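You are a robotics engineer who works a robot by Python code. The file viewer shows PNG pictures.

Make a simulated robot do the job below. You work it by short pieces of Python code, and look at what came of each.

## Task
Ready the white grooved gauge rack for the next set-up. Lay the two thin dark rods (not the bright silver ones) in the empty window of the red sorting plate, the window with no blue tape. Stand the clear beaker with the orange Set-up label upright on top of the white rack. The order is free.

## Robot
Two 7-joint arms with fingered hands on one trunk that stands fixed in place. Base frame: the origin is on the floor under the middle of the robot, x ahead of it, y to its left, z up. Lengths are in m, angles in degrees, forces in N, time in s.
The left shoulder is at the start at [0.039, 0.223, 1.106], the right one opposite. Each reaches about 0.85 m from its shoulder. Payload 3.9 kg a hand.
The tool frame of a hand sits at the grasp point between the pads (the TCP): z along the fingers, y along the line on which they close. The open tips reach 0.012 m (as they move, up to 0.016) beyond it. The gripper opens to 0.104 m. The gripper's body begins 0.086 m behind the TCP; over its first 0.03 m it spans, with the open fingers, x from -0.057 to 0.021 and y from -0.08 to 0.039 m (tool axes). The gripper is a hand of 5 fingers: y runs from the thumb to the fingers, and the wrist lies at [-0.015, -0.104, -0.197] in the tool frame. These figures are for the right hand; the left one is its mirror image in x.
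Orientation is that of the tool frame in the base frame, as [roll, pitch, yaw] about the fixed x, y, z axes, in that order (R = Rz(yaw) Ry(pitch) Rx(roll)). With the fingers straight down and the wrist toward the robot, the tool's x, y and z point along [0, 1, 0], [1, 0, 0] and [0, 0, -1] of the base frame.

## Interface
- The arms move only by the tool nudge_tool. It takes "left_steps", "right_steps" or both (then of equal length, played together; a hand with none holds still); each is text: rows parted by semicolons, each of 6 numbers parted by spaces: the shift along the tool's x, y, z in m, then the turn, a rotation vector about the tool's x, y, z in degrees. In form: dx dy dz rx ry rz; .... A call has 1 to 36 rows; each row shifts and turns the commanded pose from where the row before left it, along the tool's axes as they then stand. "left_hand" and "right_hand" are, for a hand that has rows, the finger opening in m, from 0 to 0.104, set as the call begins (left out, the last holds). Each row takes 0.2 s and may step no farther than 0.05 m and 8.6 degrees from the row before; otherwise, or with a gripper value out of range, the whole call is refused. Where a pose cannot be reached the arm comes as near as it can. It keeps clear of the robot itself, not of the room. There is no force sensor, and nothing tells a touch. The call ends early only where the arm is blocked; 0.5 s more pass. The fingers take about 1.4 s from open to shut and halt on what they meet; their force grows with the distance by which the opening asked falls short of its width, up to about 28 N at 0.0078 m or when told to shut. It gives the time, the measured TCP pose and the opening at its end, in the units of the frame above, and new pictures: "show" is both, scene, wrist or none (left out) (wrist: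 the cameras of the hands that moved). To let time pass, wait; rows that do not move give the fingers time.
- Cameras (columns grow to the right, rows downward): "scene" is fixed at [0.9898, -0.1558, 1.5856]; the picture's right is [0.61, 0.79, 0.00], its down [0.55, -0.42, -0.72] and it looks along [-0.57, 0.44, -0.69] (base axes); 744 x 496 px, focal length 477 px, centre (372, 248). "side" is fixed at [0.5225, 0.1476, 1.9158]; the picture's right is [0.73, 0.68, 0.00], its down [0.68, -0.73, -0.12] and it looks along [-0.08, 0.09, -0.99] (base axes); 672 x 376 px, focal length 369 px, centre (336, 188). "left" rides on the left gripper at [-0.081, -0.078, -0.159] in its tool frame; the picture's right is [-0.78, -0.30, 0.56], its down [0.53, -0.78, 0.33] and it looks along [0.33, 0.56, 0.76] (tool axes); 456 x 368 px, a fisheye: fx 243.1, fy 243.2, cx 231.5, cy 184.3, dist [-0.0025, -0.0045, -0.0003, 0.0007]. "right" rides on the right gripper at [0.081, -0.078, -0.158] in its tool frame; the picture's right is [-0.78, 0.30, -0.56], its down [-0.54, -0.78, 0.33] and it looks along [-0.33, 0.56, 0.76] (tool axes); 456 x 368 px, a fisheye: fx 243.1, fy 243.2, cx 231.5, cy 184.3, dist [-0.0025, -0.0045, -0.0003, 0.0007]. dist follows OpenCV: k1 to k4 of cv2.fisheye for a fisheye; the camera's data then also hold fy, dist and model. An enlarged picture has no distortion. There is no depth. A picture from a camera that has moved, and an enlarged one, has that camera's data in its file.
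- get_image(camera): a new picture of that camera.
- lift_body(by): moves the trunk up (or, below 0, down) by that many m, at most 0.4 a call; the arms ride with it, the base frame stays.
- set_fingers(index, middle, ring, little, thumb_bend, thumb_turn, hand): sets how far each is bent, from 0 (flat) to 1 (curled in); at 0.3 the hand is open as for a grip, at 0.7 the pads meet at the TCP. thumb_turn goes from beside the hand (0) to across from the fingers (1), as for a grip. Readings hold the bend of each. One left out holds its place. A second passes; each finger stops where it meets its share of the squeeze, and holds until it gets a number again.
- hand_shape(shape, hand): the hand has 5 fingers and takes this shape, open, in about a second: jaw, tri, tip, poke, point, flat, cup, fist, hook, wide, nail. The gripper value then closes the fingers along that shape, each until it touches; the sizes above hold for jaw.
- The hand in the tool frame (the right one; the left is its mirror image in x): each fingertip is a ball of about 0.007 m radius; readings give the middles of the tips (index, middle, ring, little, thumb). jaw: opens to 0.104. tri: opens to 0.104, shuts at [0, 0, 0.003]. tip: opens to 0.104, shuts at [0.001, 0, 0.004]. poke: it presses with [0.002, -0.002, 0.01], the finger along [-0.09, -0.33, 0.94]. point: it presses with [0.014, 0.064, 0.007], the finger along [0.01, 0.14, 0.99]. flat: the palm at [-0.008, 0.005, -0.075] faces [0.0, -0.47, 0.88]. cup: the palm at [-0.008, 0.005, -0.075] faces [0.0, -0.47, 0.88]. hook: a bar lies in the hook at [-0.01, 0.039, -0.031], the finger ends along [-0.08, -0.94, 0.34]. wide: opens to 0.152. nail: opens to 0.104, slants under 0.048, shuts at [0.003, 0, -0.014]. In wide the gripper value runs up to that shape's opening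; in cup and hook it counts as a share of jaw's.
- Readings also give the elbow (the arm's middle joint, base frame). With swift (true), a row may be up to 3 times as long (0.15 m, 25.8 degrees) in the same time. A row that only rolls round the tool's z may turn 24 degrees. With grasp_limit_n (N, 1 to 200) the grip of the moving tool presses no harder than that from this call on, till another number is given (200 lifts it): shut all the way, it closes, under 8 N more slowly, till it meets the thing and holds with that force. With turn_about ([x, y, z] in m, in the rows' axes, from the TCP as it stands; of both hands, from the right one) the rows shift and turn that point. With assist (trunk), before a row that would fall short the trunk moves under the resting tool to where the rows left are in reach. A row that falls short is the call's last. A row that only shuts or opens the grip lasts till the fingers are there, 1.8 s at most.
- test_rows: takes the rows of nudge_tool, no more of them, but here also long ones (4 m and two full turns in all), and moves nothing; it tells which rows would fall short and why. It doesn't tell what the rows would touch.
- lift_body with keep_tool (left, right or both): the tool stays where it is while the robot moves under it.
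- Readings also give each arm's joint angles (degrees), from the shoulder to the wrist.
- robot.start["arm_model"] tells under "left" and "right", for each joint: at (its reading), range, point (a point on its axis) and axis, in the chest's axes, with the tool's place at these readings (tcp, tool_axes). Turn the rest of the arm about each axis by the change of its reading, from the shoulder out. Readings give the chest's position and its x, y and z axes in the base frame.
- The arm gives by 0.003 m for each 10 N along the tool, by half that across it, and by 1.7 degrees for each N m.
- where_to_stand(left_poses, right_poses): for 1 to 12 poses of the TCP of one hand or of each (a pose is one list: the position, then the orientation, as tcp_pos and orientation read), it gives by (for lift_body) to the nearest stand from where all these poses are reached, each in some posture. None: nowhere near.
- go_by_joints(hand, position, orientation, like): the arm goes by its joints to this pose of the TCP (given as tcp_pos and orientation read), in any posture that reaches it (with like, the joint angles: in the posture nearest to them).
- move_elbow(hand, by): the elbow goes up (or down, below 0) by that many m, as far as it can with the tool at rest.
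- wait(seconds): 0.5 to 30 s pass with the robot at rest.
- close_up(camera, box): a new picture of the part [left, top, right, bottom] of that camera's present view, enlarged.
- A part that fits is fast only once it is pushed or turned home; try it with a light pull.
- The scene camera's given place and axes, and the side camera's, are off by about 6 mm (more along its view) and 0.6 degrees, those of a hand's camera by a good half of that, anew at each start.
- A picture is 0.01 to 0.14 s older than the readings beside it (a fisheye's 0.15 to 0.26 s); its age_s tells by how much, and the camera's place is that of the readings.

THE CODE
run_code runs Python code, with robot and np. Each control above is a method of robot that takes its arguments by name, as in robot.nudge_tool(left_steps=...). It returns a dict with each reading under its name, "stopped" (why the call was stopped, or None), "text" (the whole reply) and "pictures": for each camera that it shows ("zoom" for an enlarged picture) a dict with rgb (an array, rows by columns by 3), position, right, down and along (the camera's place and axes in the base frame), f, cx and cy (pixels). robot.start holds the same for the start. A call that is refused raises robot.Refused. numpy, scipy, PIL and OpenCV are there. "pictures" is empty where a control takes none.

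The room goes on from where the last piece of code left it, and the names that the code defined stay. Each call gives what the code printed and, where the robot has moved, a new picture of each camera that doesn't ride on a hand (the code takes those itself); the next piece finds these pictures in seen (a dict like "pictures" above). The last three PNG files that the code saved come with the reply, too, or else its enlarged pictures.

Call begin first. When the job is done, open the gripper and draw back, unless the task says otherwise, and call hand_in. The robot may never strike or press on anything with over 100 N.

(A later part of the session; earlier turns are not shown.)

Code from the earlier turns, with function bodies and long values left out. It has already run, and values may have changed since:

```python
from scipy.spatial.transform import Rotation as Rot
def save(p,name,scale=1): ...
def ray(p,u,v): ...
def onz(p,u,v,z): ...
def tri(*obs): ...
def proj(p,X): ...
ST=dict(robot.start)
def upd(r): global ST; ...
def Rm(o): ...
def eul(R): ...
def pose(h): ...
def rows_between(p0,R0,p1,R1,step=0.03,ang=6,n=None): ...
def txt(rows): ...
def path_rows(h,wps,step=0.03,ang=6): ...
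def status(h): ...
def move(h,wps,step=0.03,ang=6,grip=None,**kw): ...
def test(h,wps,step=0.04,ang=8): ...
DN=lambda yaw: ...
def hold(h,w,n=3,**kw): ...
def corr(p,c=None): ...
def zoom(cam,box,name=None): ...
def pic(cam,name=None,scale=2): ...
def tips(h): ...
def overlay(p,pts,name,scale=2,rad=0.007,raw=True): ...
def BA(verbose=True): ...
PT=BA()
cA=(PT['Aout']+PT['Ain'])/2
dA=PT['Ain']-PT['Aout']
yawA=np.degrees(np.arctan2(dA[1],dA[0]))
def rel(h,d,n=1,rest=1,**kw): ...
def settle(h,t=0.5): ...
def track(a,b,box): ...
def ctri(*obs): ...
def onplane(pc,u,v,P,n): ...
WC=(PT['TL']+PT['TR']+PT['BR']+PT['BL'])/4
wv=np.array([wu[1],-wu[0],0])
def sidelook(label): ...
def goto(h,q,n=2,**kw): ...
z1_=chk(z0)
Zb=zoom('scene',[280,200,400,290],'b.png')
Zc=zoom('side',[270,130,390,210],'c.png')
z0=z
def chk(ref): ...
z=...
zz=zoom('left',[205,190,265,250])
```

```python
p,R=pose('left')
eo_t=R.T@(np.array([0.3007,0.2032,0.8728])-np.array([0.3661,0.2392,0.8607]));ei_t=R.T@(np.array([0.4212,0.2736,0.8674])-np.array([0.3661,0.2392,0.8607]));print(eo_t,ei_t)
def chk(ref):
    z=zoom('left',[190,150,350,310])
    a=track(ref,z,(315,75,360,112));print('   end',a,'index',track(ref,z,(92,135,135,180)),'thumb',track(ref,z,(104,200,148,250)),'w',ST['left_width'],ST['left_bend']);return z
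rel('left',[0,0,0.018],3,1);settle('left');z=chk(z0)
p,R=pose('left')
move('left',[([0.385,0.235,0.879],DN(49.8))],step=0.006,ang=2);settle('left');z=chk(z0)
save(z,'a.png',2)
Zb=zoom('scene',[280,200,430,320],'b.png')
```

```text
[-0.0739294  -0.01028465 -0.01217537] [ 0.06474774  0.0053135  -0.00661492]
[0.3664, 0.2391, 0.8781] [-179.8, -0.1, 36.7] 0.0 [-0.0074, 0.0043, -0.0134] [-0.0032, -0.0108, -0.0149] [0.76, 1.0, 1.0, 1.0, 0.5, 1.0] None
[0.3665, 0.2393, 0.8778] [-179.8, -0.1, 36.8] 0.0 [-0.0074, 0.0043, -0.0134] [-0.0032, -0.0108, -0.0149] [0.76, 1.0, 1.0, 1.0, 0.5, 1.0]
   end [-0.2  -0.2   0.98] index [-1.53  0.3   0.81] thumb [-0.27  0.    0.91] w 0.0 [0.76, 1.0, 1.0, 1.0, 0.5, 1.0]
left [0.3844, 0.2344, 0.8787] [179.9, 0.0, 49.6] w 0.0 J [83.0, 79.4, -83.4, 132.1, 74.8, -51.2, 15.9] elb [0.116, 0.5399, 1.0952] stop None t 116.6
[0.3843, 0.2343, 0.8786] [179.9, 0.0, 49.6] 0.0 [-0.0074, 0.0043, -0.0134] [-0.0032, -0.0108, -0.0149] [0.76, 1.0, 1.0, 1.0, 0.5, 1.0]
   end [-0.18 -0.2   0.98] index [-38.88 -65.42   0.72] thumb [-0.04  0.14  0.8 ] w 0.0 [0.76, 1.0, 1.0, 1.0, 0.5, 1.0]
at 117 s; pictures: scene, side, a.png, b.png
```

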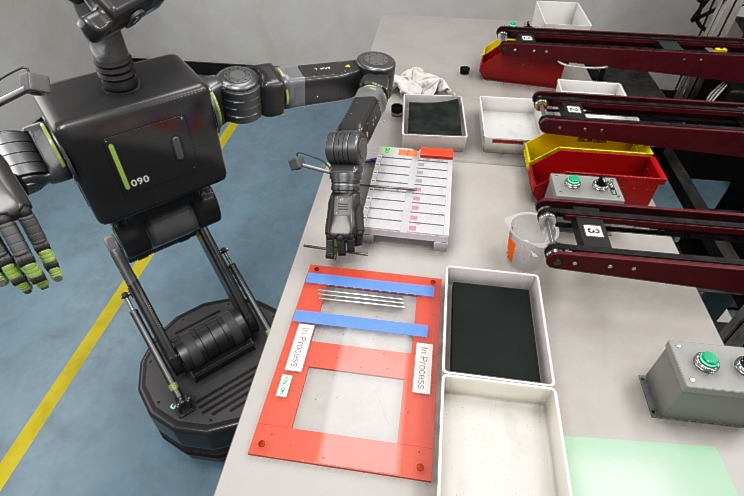

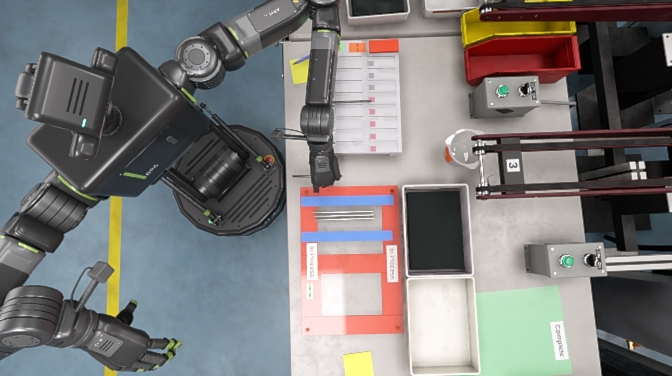

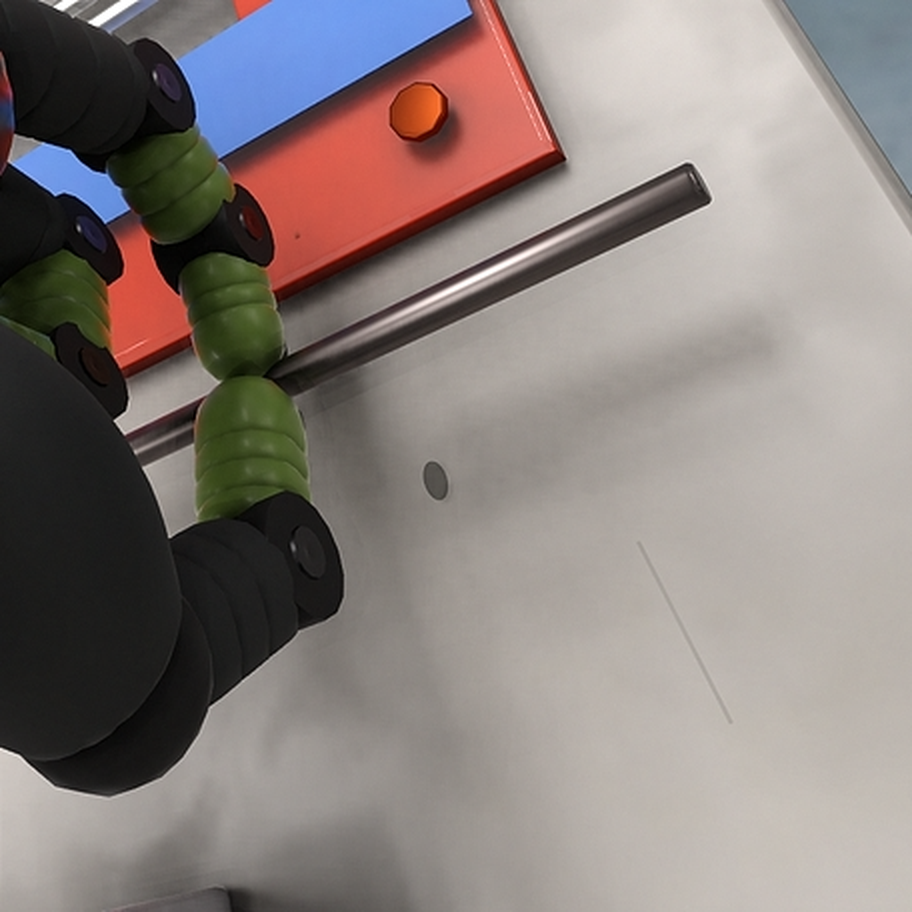

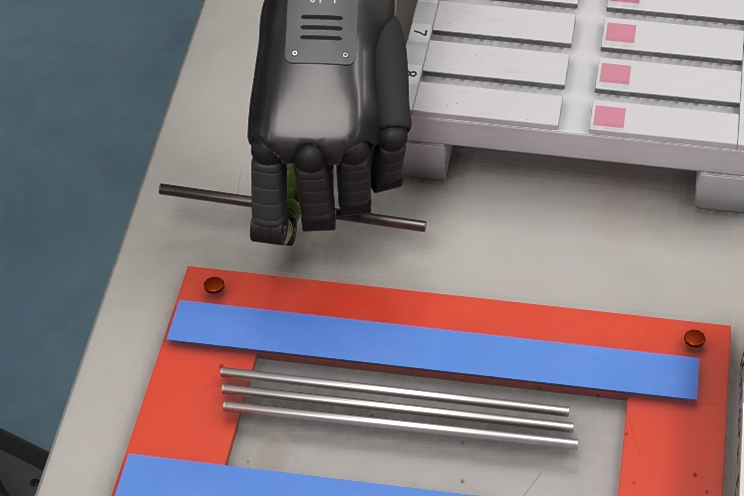

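```python
Zc=zoom('side',[295,180,405,250],'a.png')
Zs=zoom('scene',[285,255,445,345],'b.png')
zl=zoom('left',[170,50,330,190]);save(zl,'c.png',2)
```

```text
at 117 s; pictures: a.png, b.png, c.png
```

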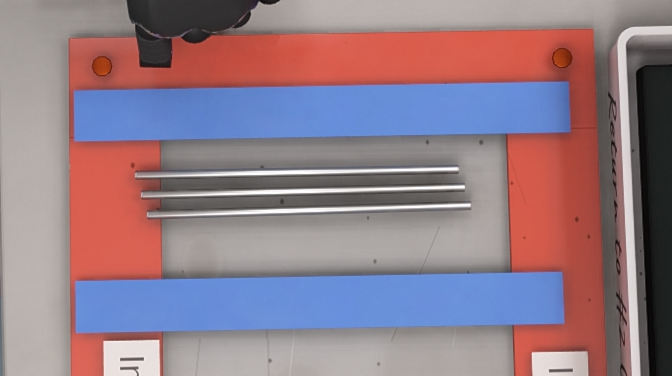

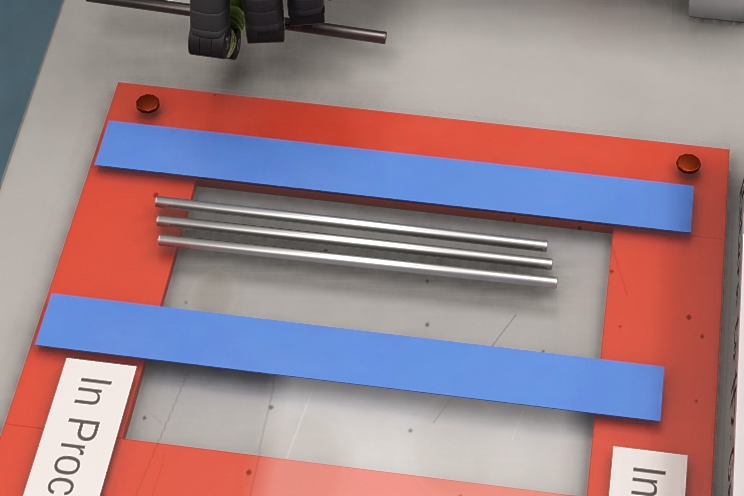

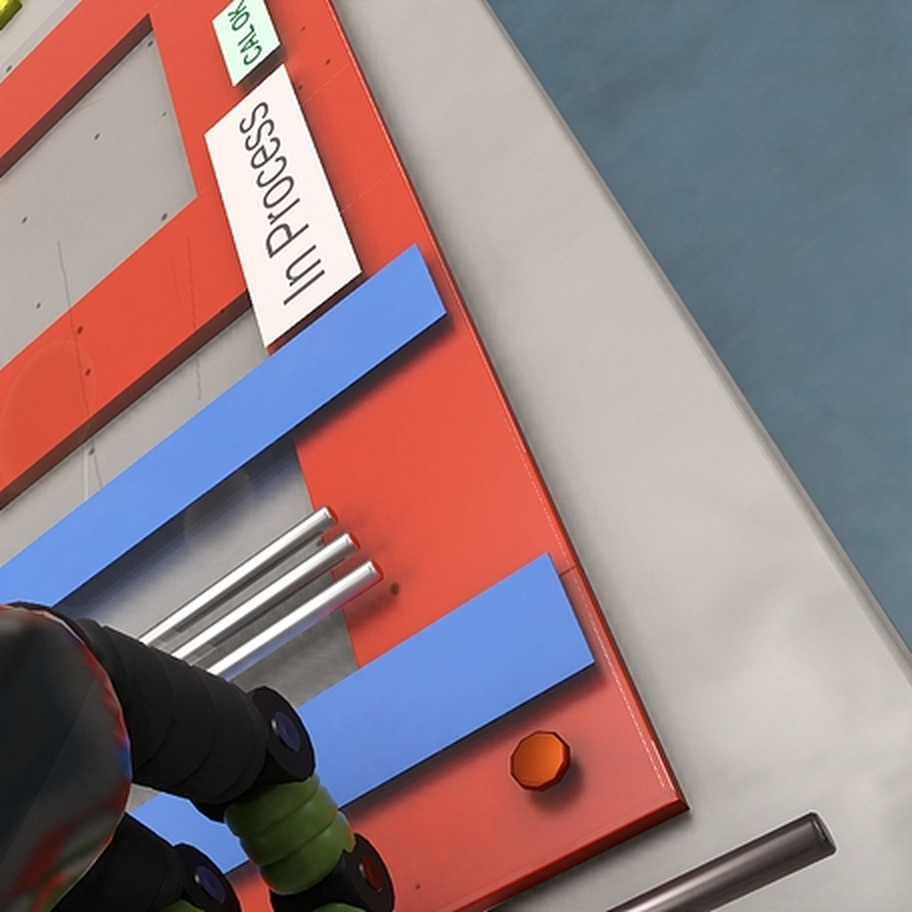

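```python
print('tape1',ctri((Zc,74,90),(Zs,108,121),(zl,595/2,661/2)),ctri((Zc,75,141),(Zs,95,165),(zl,550/2,552/2)))
print('tape2',ctri((Zc,76,281),(Zs,51,293),(zl,447/2,313/2)),ctri((Zc,77,333),(Zs,36,345),(zl,416/2,243/2)))
print('silver',ctri((Zc,135,175),(Zs,156,202),(zl,376/2,571/2)),ctri((Zc,147,215),(Zs,159,241),(zl,330/2,516/2)),ctri((Zc,471,206),(Zs,556,284)))
print('plate corner',ctri((Zc,69,39),(Zs,118,83),(zl,680/2,797/2)))
print('speck',ctri((Zc,133,165),(Zs,157,195),(zl,394/2,589/2)),ctri((Zc,375,261),(Zs,427,324)))
print('bolt',ctri((Zc,102,66),(Zs,147,103),(zl,540/2,762/2)))
SILV0=[ctri((Zc,135,175),(Zs,156,202))[0],ctri((Zc,471,206),(Zs,556,284))[0]]
```

```text
tape1 (array([0.3837, 0.159 , 0.8698]), [0.0009, 0.0007, 0.0004]) (array([0.4023, 0.1398, 0.8693]), [0.0007, 0.0004, 0.0005])
tape2 (array([0.4527, 0.0868, 0.8696]), [0.0006, 0.0006, 0.0001]) (array([0.4716, 0.0676, 0.8693]), [0.0005, 0.0003, 0.0003])
silver (array([0.4384, 0.1486, 0.8714]), [0.0006, 0.0006, 0.0006]) (array([0.4574, 0.1375, 0.8712]), [0.0006, 0.0007, 0.0007]) (array([0.5786, 0.2561, 0.87  ]), [0.0002, 0.0002])
plate corner (array([0.3622, 0.1774, 0.8649]), [0.0006, 0.0004, 0.0003])
speck (array([0.4338, 0.1515, 0.8696]), [0.0006, 0.0004, 0.0004]) (array([0.5609, 0.2009, 0.8684]), [0.0001, 0.0001])
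bolt (array([0.3858, 0.1786, 0.8703]), [0.0005, 0.0006, 0.0003])
at 117 s; pictures: none, as the robot has not moved
```

```python
def smooth(h,q,Q=None,n=16,**kw):
    p,R=pose(h);Q=R if Q is None else (np.array(Q) if np.shape(Q)==(3,3) else Rm(Q));q=np.array(q,float)
    s=np.linspace(0,1,n+1);s=0.35*s+0.65*(1-np.cos(np.pi*s))/2
    rv=Rot.from_matrix(R.T@Q).as_rotvec();rows=[]
    for a,b in zip(s[:-1],s[1:]):
        Ra=R@Rot.from_rotvec(rv*a).as_matrix();rows.append(list(Ra.T@((q-p)*(b-a)))+list(np.degrees(rv*(b-a))))
    r=upd(robot.nudge_tool(**{h+'_steps':txt(rows)},**kw))
    if r['stopped']: print('STOPPED',r['text'])
    status(h);return r
def chk(ref,box=(315,75,360,112)):
    z=zoom('left',[190,150,350,310])
    print('   end',track(ref,z,box),'w',ST['left_width'],ST['left_bend'],ST['left_fingertips'][0],ST['left_fingertips'][4]);return z
Rt=Rm(DN(49.8));mid_t=(eo_t+ei_t)/2
tgt=WC+0.024*wv-Rt@mid_t;tgt[2]=0.885;print(tgt)
test('left',[([0.44,0.25,0.885],Rt),(tgt,Rt),([tgt[0],tgt[1],0.86],Rt)],step=0.015)
smooth('left',[0.42,0.235,0.885],Rt,n=8);settle('left');z=chk(z0)
if ST['left_bend'][4]<0.7:
    smooth('left',[0.56,0.14,0.885],Rt,n=20);settle('left');z=chk(z0)
save(z,'a.png',2)
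```

```text
[0.69241421 0.04103189 0.885     ]
28 every row is in reach
left fingertips at the last pose, as now bent (base frame): [[0.691, 0.032, 0.875], [0.695, 0.048, 0.92], [0.706, 0.062, 0.927], [0.712, 0.072, 0.932], [0.682, 0.044, 0.876]]
left [0.421, 0.2352, 0.8845] [179.9, -0.1, 49.4] w 0.0 J [90.1, 75.0, -87.8, 125.4, 79.0, -51.8, 12.8] elb [0.1446, 0.5355, 1.0982] stop None t 119.1
[0.4208, 0.2353, 0.8845] [179.9, -0.1, 49.6] 0.0 [-0.0074, 0.0043, -0.0134] [-0.0032, -0.0108, -0.0149] [0.76, 1.0, 1.0, 1.0, 0.5, 1.0]
   end [-0.22 -0.34  0.81] w 0.0 [0.76, 1.0, 1.0, 1.0, 0.5, 1.0] [-0.0074, 0.0043, -0.0134] [-0.0032, -0.0108, -0.0149]
left [0.5606, 0.1403, 0.8839] [-180.0, -0.1, 50.2] w 0.0 J [90.0, 45.1, -86.3, 96.1, 77.8, -53.9, 13.6] elb [0.2844, 0.4392, 1.0854] stop None t 124.6
[0.5606, 0.1403, 0.8838] [-180.0, -0.1, 50.2] 0.0 [-0.0074, 0.0043, -0.0134] [-0.0032, -0.0108, -0.0149] [0.76, 1.0, 1.0, 1.0, 0.5, 1.0]
   end [-0.4  -0.29  0.84] w 0.0 [0.76, 1.0, 1.0, 1.0, 0.5, 1.0] [-0.0074, 0.0043, -0.0134] [-0.0032, -0.0108, -0.0149]
at 125 s; pictures: scene, side, a.png
```

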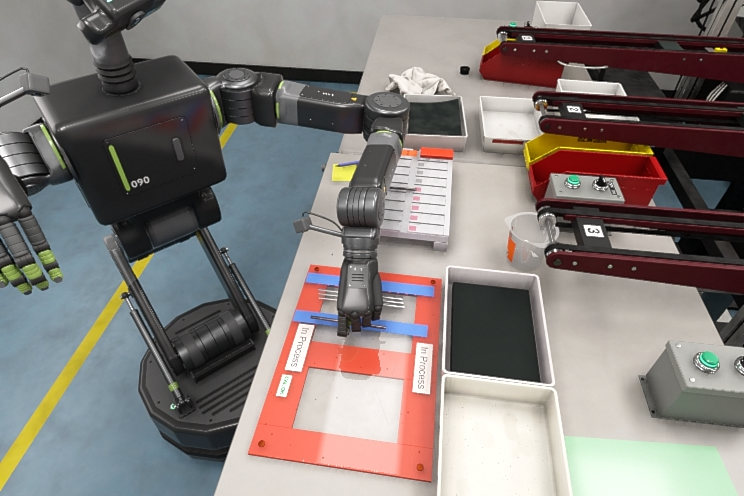

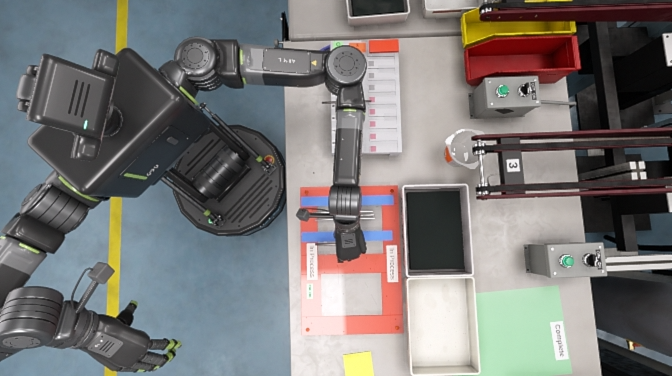

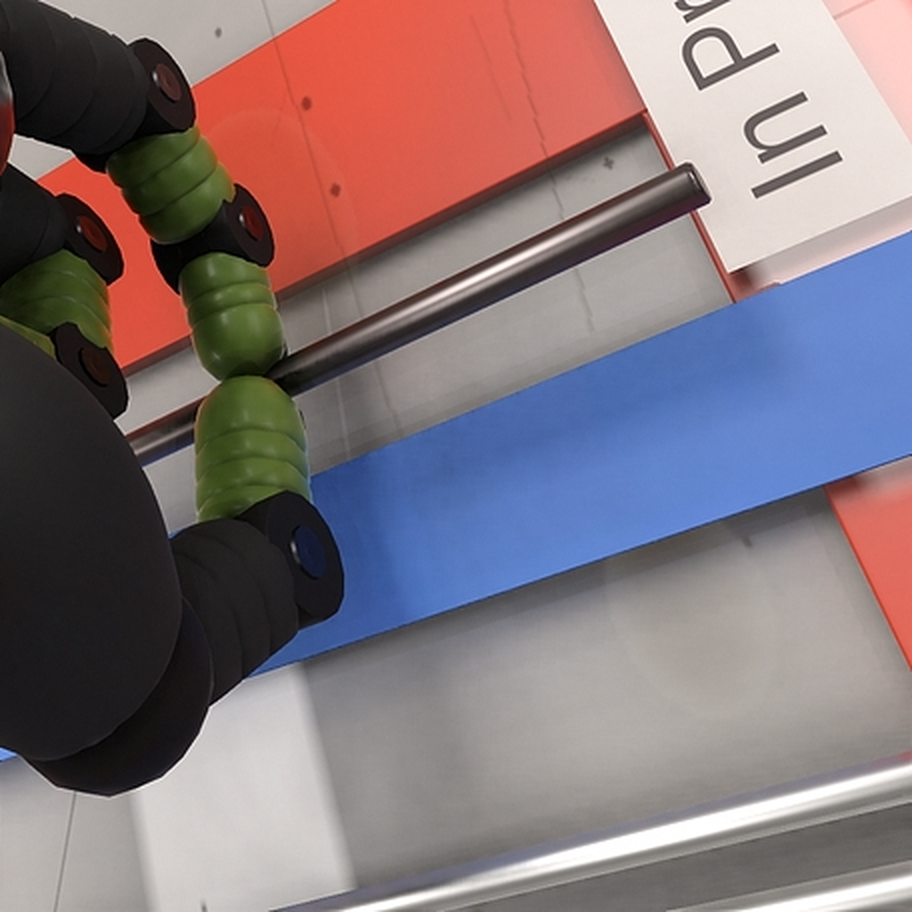

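```python
smooth('left',[tgt[0],tgt[1],0.882],Rt,n=18);settle('left');z=chk(z0)
smooth('left',[tgt[0],tgt[1],0.870],Rt,n=4);settle('left');z=chk(z0)
save(z,'a.png',2)
Zb=zoom('scene',[280,340,430,460],'b.png');Zc=zoom('side',[300,255,410,340],'c.png')
```

```text
left [0.6911, 0.0409, 0.8842] [-179.7, 0.0, 49.6] w 0.0 J [90.7, 13.3, -82.9, 48.8, 86.2, -54.6, -6.5] elb [0.3587, 0.2809, 1.0806] stop None t 129.0
[0.6911, 0.0408, 0.8843] [-179.7, 0.0, 49.6] 0.0 [-0.0074, 0.0043, -0.0134] [-0.0032, -0.0108, -0.0149] [0.76, 1.0, 1.0, 1.0, 0.5, 1.0]
   end [ 0.13 -0.76  0.92] w 0.0 [0.76, 1.0, 1.0, 1.0, 0.5, 1.0] [-0.0074, 0.0043, -0.0134] [-0.0032, -0.0108, -0.0149]
left [0.6928, 0.0397, 0.8688] [179.9, 0.0, 49.6] w 0.0 J [89.2, 12.7, -82.7, 47.7, 85.7, -53.0, -7.3] elb [0.3579, 0.2762, 1.0688] stop None t 130.7
[0.6927, 0.0396, 0.8689] [179.9, 0.0, 49.6] 0.0 [-0.0074, 0.0043, -0.0134] [-0.0032, -0.0108, -0.0149] [0.76, 1.0, 1.0, 1.0, 0.5, 1.0]
   end [ 0.09 -0.79  0.92] w 0.0 [0.76, 1.0, 1.0, 1.0, 0.5, 1.0] [-0.0074, 0.0043, -0.0134] [-0.0032, -0.0108, -0.0149]
at 131 s; pictures: scene, side, a.png, b.png, c.png
```

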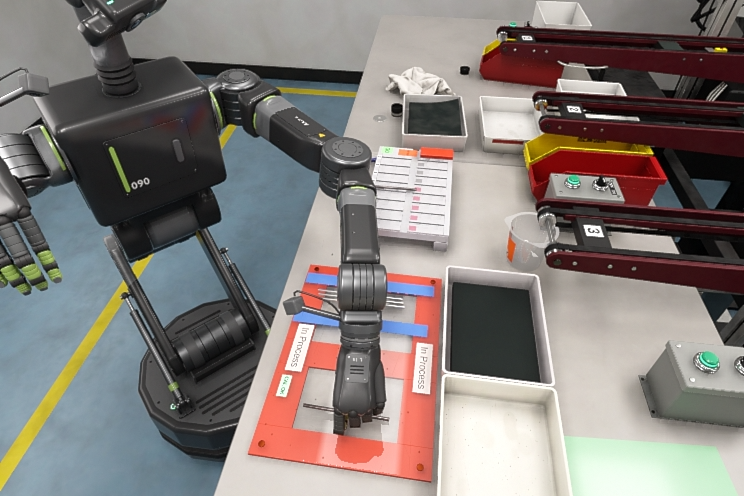

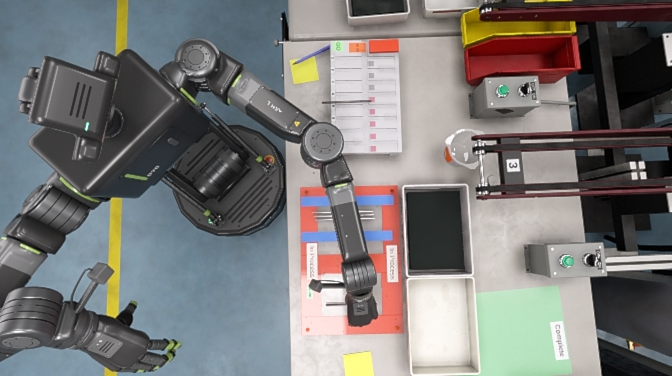

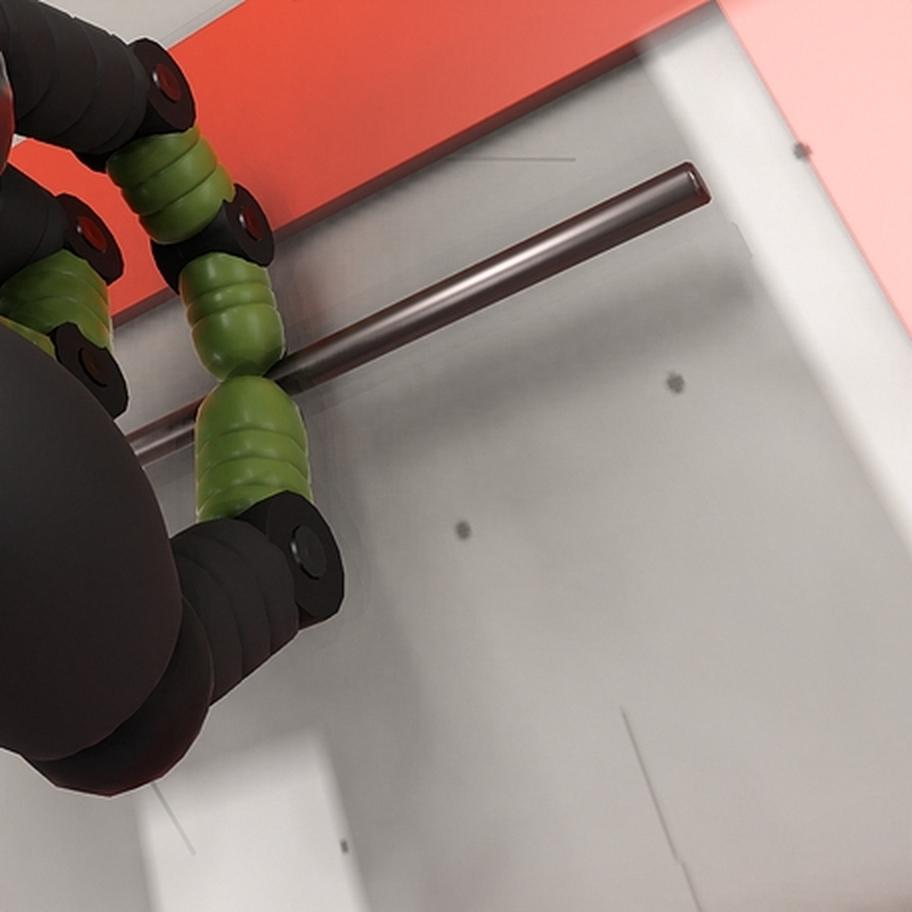

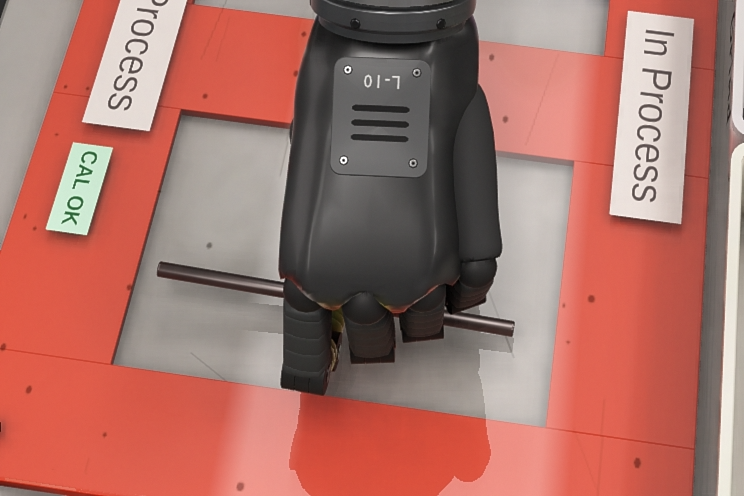

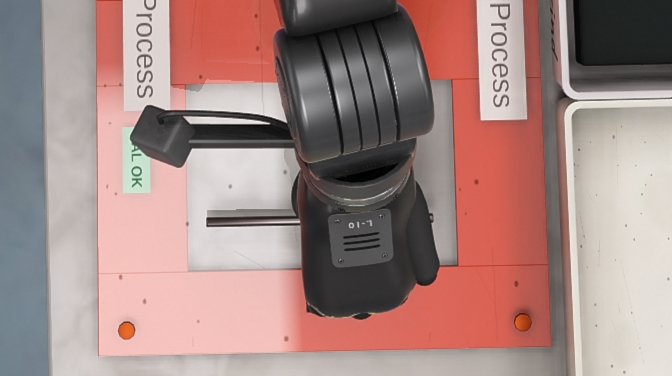

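```python
r=upd(robot.nudge_tool(left_steps=txt([[0,0,0.0015,0,1.1,0],[0,0,0.0015,0,1.1,0],[0]*6])));settle('left');zr=chk(z0)
for i in range(3):
    rel('left',[0,0,-0.0015],1,1);settle('left');z=chk(z0)
    print('    specks',track(zr,z,(205,245,245,285)),track(zr,z,(315,170,355,210)))
save(z,'a.png',2)
```

```text
[0.6929, 0.0414, 0.8681] [179.7, -2.0, 49.8] 0.0 [-0.0074, 0.0043, -0.0134] [-0.0032, -0.0108, -0.0149] [0.76, 1.0, 1.0, 1.0, 0.5, 1.0]
   end [ 0.08 -0.81  0.94] w 0.0 [0.76, 1.0, 1.0, 1.0, 0.5, 1.0] [-0.0074, 0.0043, -0.0134] [-0.0032, -0.0108, -0.0149]
[0.6934, 0.0414, 0.8659] [179.7, -2.0, 49.8] 0.0 [-0.0074, 0.0043, -0.0134] [-0.0032, -0.0108, -0.0149] [0.76, 1.0, 1.0, 1.0, 0.5, 1.0] None
[0.6929, 0.0416, 0.8656] [179.7, -2.0, 49.8] 0.0 [-0.0074, 0.0043, -0.0134] [-0.0032, -0.0108, -0.0149] [0.76, 1.0, 1.0, 1.0, 0.5, 1.0]
   end [ 0.08 -0.81  0.94] w 0.0 [0.76, 1.0, 1.0, 1.0, 0.5, 1.0] [-0.0074, 0.0043, -0.0134] [-0.0032, -0.0108, -0.0149]
    specks [-2.09  1.18  0.99] [-1.33  0.77  0.98]
[0.693, 0.0411, 0.8644] [179.7, -2.0, 49.8] 0.0 [-0.0074, 0.0043, -0.0134] [-0.0032, -0.0108, -0.0149] [0.76, 1.0, 1.0, 1.0, 0.5, 1.0] None
[0.693, 0.0411, 0.8644] [179.7, -2.0, 49.8] 0.0 [-0.0074, 0.0043, -0.0134] [-0.0032, -0.0108, -0.0149] [0.76, 1.0, 1.0, 1.0, 0.5, 1.0]
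   end [ 0.07 -0.82  0.94] w 0.0 [0.76, 1.0, 1.0, 1.0, 0.5, 1.0] [-0.0074, 0.0043, -0.0134] [-0.0032, -0.0108, -0.0149]
    specks [-4.97 -2.18  0.98] [-4.15 -3.12  0.99]
[0.6924, 0.0421, 0.8633] [179.7, -2.0, 49.8] 0.0 [-0.0074, 0.0043, -0.0134] [-0.0032, -0.0108, -0.0149] [0.76, 1.0, 1.0, 1.0, 0.5, 1.0] None
[0.6924, 0.0419, 0.8631] [179.7, -2.0, 49.8] 0.0 [-0.0074, 0.0043, -0.0134] [-0.0032, -0.0108, -0.0149] [0.76, 1.0, 1.0, 1.0, 0.5, 1.0]
   end [ 0.11 -0.12  0.95] w 0.0 [0.76, 1.0, 1.0, 1.0, 0.5, 1.0] [-0.0074, 0.0043, -0.0134] [-0.0032, -0.0108, -0.0149]
    specks [-6.65 -0.1   0.98] [-4.8  -1.85  0.97]
at 137 s; pictures: scene, side, a.png
```

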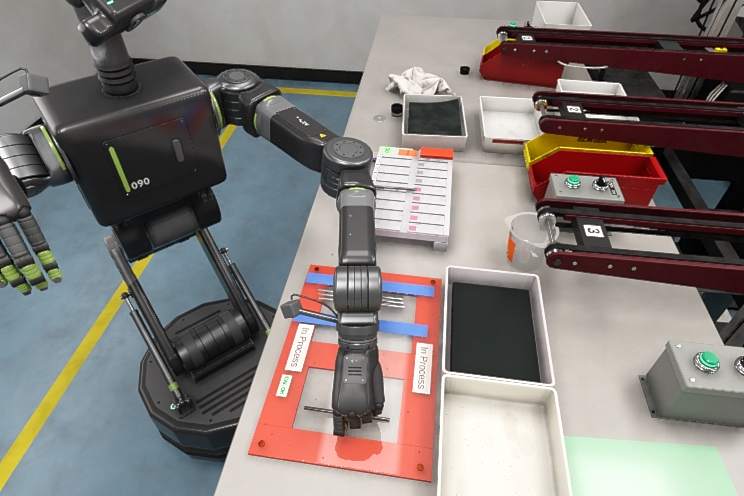

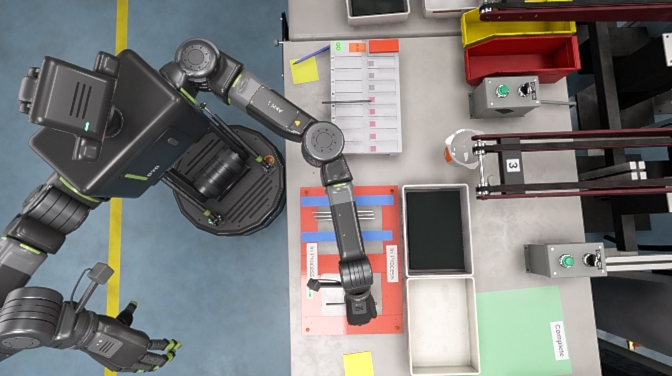

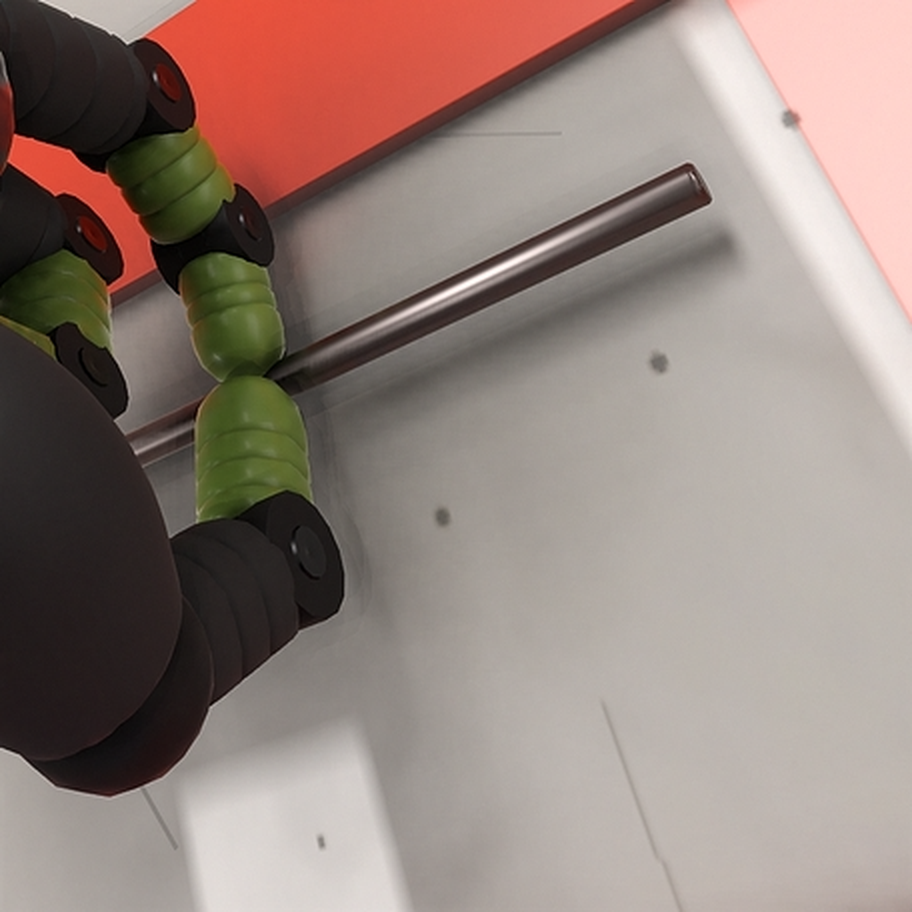

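```python
rel('left',[0,0,-0.0012],1,1);settle('left');z=chk(z0)
print('    specks',track(zr,z,(205,245,245,285)),track(zr,z,(315,170,355,210)))
save(z,'a.png',2)
```

```text
[0.6921, 0.0419, 0.863] [179.6, -2.0, 49.8] 0.0 [-0.0074, 0.0043, -0.0134] [-0.0032, -0.0108, -0.0149] [0.76, 1.0, 1.0, 1.0, 0.5, 1.0] None
[0.6921, 0.0419, 0.8629] [179.7, -2.0, 49.8] 0.0 [-0.0074, 0.0043, -0.0134] [-0.0032, -0.0108, -0.0149] [0.76, 1.0, 1.0, 1.0, 0.5, 1.0]
   end [ 0.09 -0.11  0.95] w 0.0 [0.76, 1.0, 1.0, 1.0, 0.5, 1.0] [-0.0074, 0.0043, -0.0134] [-0.0032, -0.0108, -0.0149]
    specks [-8.37 -0.97  0.97] [-6.68 -2.9   0.97]
at 138 s; pictures: scene, side, a.png
```

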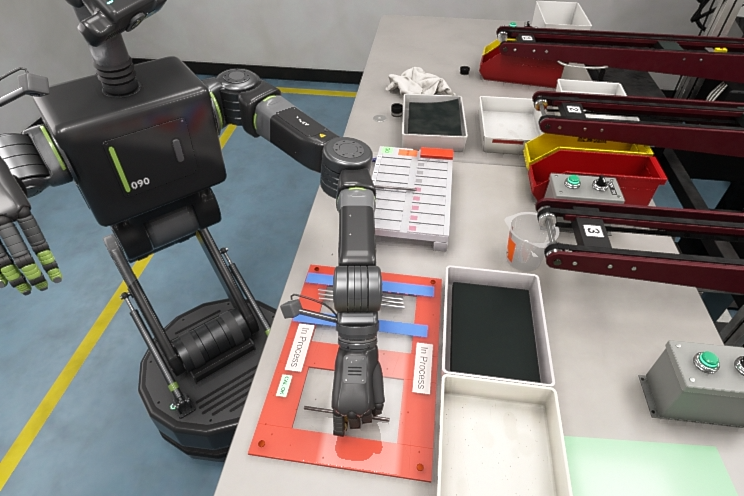

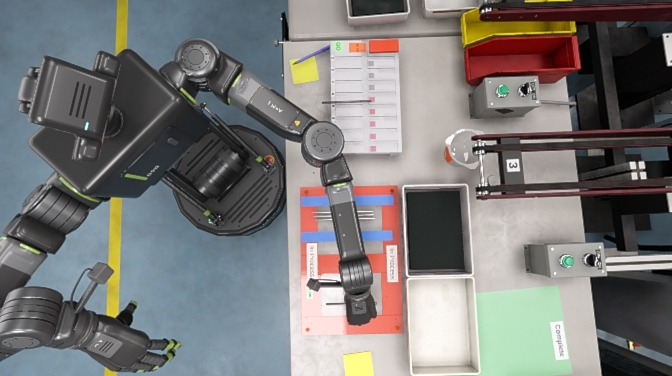

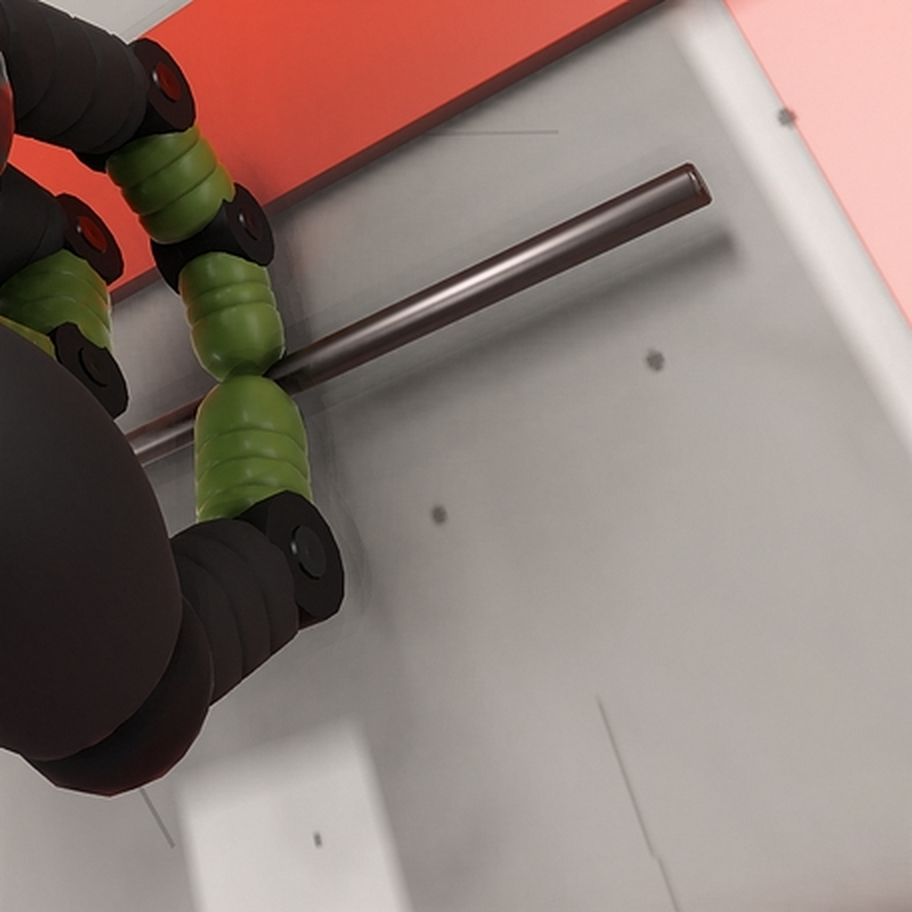

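```python
last=track(zr,z,(205,245,245,285))
for i in range(4):
    rel('left',[0,0,-0.0012],1,1);settle('left');z=chk(z0)
    s=track(zr,z,(205,245,245,285));e=track(z0,z,(315,75,360,112));print('    specks',s,track(zr,z,(315,170,355,210)))
    if last[0]-s[0]<0.7 or np.hypot(e[0],e[1])>1.5: break
    last=s
save(z,'a.png',2)
```

```text
[0.6926, 0.0409, 0.862] [179.5, -1.9, 49.7] 0.0 [-0.0074, 0.0043, -0.0134] [-0.0032, -0.0108, -0.0149] [0.76, 1.0, 1.0, 1.0, 0.5, 1.0] None
[0.6926, 0.0409, 0.862] [179.5, -1.9, 49.7] 0.0 [-0.0074, 0.0043, -0.0134] [-0.0032, -0.0108, -0.0149] [0.76, 1.0, 1.0, 1.0, 0.5, 1.0]
   end [-0.02 -0.19  0.95] w 0.0 [0.76, 1.0, 1.0, 1.0, 0.5, 1.0] [-0.0074, 0.0043, -0.0134] [-0.0032, -0.0108, -0.0149]
    specks [-8.13 -0.08  0.98] [-6.16 -2.    0.97]
at 139 s; pictures: scene, side, a.png
```

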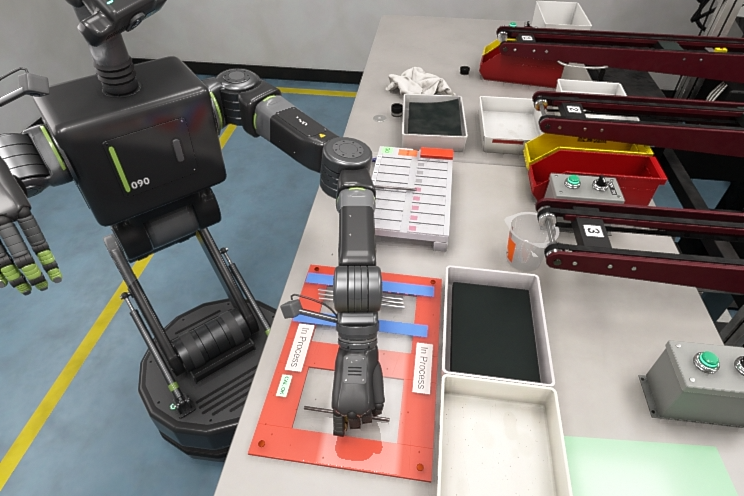

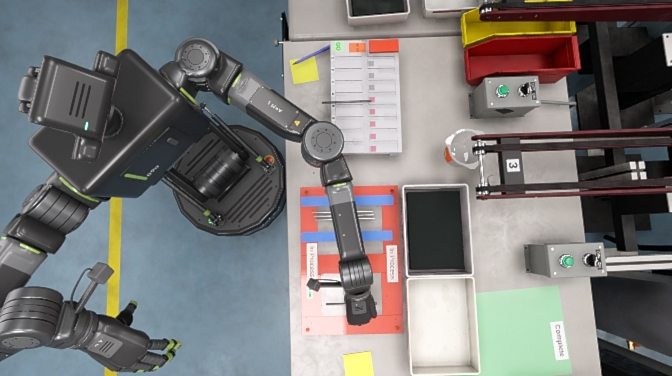

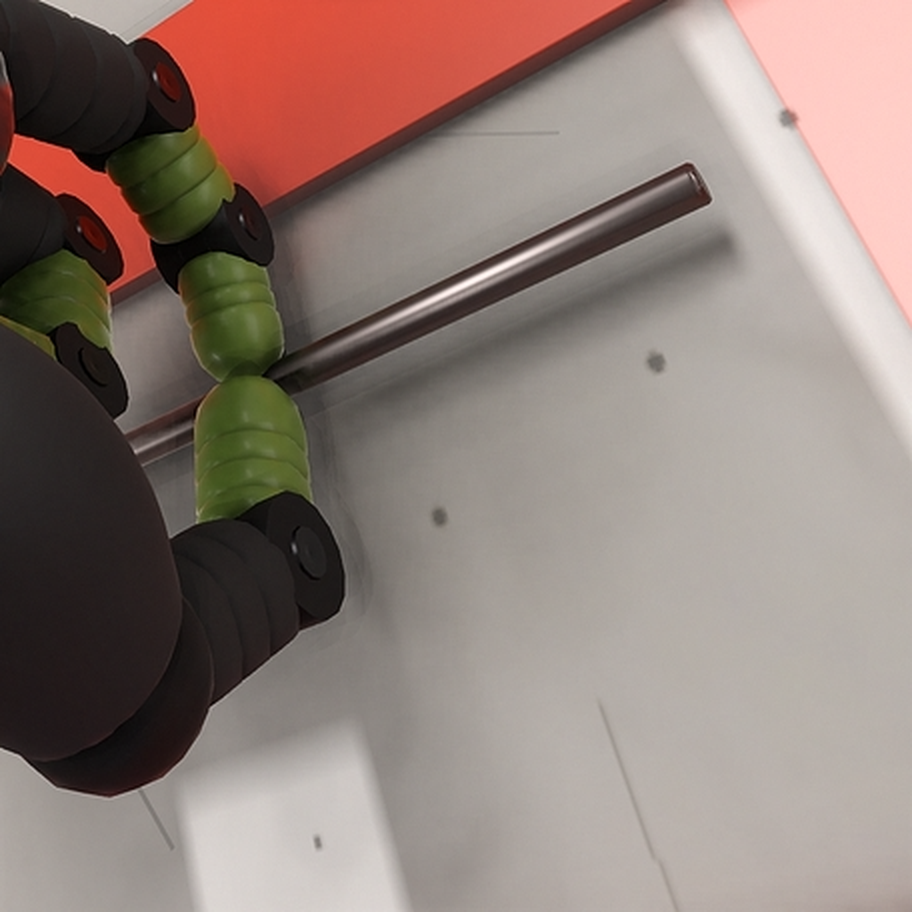

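```python
hold('left',0.007,3);settle('left',1.0);za=zoom('left',[190,150,350,310])
hold('left',0.014,3);settle('left',1.0);zb=zoom('left',[190,150,350,310])
save(np.hstack([za['rgb'],zb['rgb']]),'a.png',1.5)
```

```text
left [0.6928, 0.0417, 0.8612] [179.5, -1.9, 49.7] w 0.0068 J [88.7, 13.5, -83.9, 50.1, 83.0, -51.4, -5.0] elb [0.3592, 0.277, 1.067] stop None t 140.4
[[-0.0036, 0.0089, -0.0152], [0.0086, -0.004, -0.0477], [0.0253, -0.0073, -0.0562], [0.0359, -0.0084, -0.0619], [-0.0029, -0.0103, -0.0144]] [0.75, 0.93, 0.95, 0.96, 0.5, 1.0]
[0.6922, 0.0396, 0.8626] [179.5, -1.9, 49.7] 0.0076 [-0.0029, 0.0107, -0.0142] [-0.002, -0.0123, -0.0148] [0.74, 0.93, 0.95, 0.96, 0.5, 1.0]
left [0.6919, 0.0407, 0.8617] [179.4, -2.0, 49.8] w 0.0136 J [88.7, 13.5, -83.9, 50.2, 82.9, -51.4, -4.9] elb [0.3578, 0.2812, 1.0689] stop None t 142.7
[[-0.0026, 0.0129, -0.0153], [0.0073, -0.0044, -0.0488], [0.0249, -0.007, -0.0568], [0.0361, -0.0083, -0.0629], [-0.0023, -0.0127, -0.0165]] [0.74, 0.94, 0.96, 0.97, 0.5, 1.0]
[0.6919, 0.0402, 0.8632] [179.4, -1.9, 49.8] 0.0157 [-0.003, 0.0151, -0.014] [-0.0026, -0.0148, -0.0145] [0.73, 0.93, 0.95, 0.96, 0.5, 1.0]
at 144 s; pictures: scene, side, a.png
```

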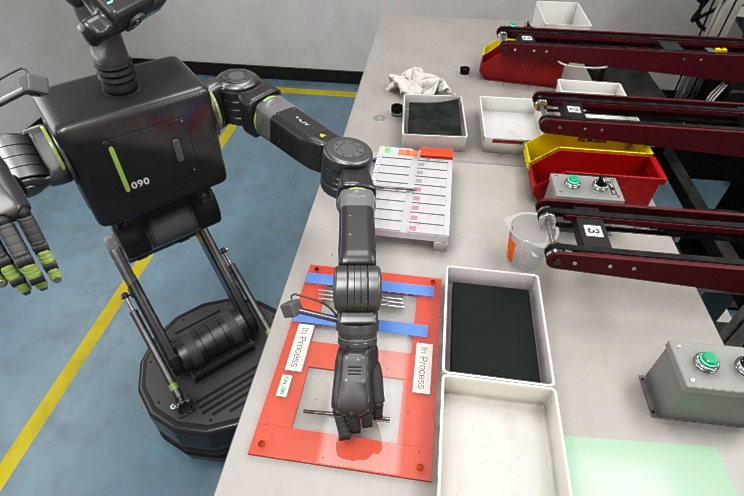

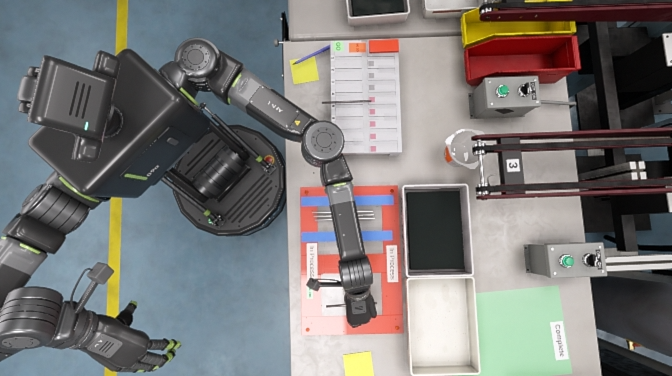

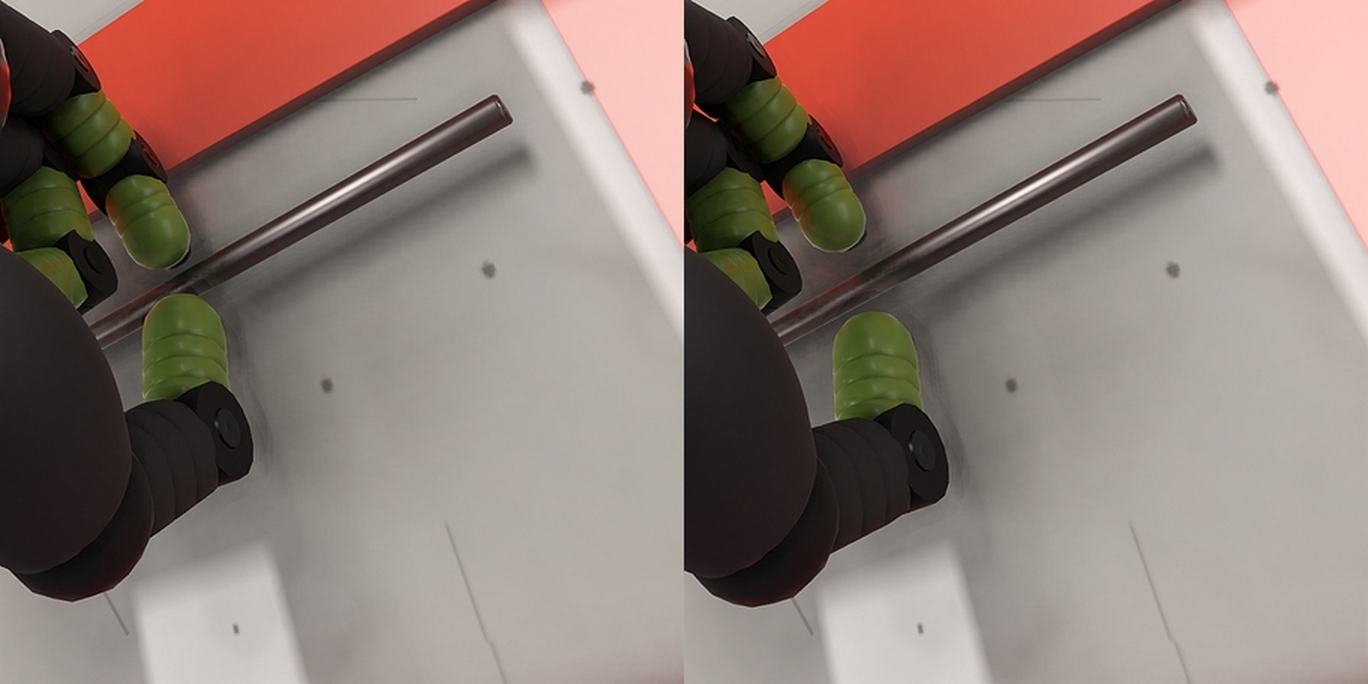

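```python
rel('left',[0,0,0.02],4,0)
p,R=pose('left')
move('left',[([p[0],p[1],0.96],None),([0.45,0.29,1.0],DN(yawA))],step=0.025,grip=0.017)
dA_=dA.copy();dA_[2]=0;dA_/=np.linalg.norm(dA_);gA=cA+0.003*dA_
test('left',[([gA[0],gA[1],0.98],DN(yawA)),([gA[0],gA[1],0.9],None)],step=0.02)
move('left',[([gA[0],gA[1],0.98],DN(yawA)),([gA[0],gA[1],0.935],None)],step=0.02)
settle('left')
z=zoom('left',[190,150,350,310]);overlay(z,[PT['Aout'],PT['Ain'],cA],'a.png',rad=0.003,raw=False)
Zb=zoom('scene',[280,340,430,460],'b.png');Zc=zoom('scene',[335,140,455,230],'c.png')
```

```text
[0.6928, 0.04, 0.8798] [179.6, -1.9, 49.8] 0.0144 [-0.0029, 0.015, -0.013] [-0.0013, -0.0147, -0.0146] [0.73, 0.93, 0.95, 0.96, 0.5, 1.0] None
left [0.4523, 0.291, 1.0024] [-179.8, -0.1, 44.9] w 0.0161 J [97.0, 74.4, -74.0, 110.7, 101.4, -69.5, -7.9] elb [0.1435, 0.5344, 1.1165] stop None t 149.9
15 every row is in reach
left fingertips at the last pose, as now bent (base frame): [[0.309, 0.429, 0.911], [0.303, 0.451, 0.945], [0.313, 0.465, 0.953], [0.32, 0.474, 0.96], [0.287, 0.453, 0.913]]
left [0.3003, 0.4429, 0.9331] [-179.9, 0.0, 44.6] w 0.0161 J [98.8, 111.4, -88.3, 116.9, 115.7, -67.0, -44.1] elb [-0.0641, 0.5365, 1.1083] stop None t 153.7
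[0.3004, 0.4427, 0.9332] [-179.9, 0.0, 44.6] 0.0161 [-0.0036, 0.0154, -0.0128] [-0.0016, -0.0169, -0.0151] [0.73, 0.93, 0.95, 0.96, 0.5, 1.0]
at 154 s; pictures: scene, side, a.png, b.png, c.png
```

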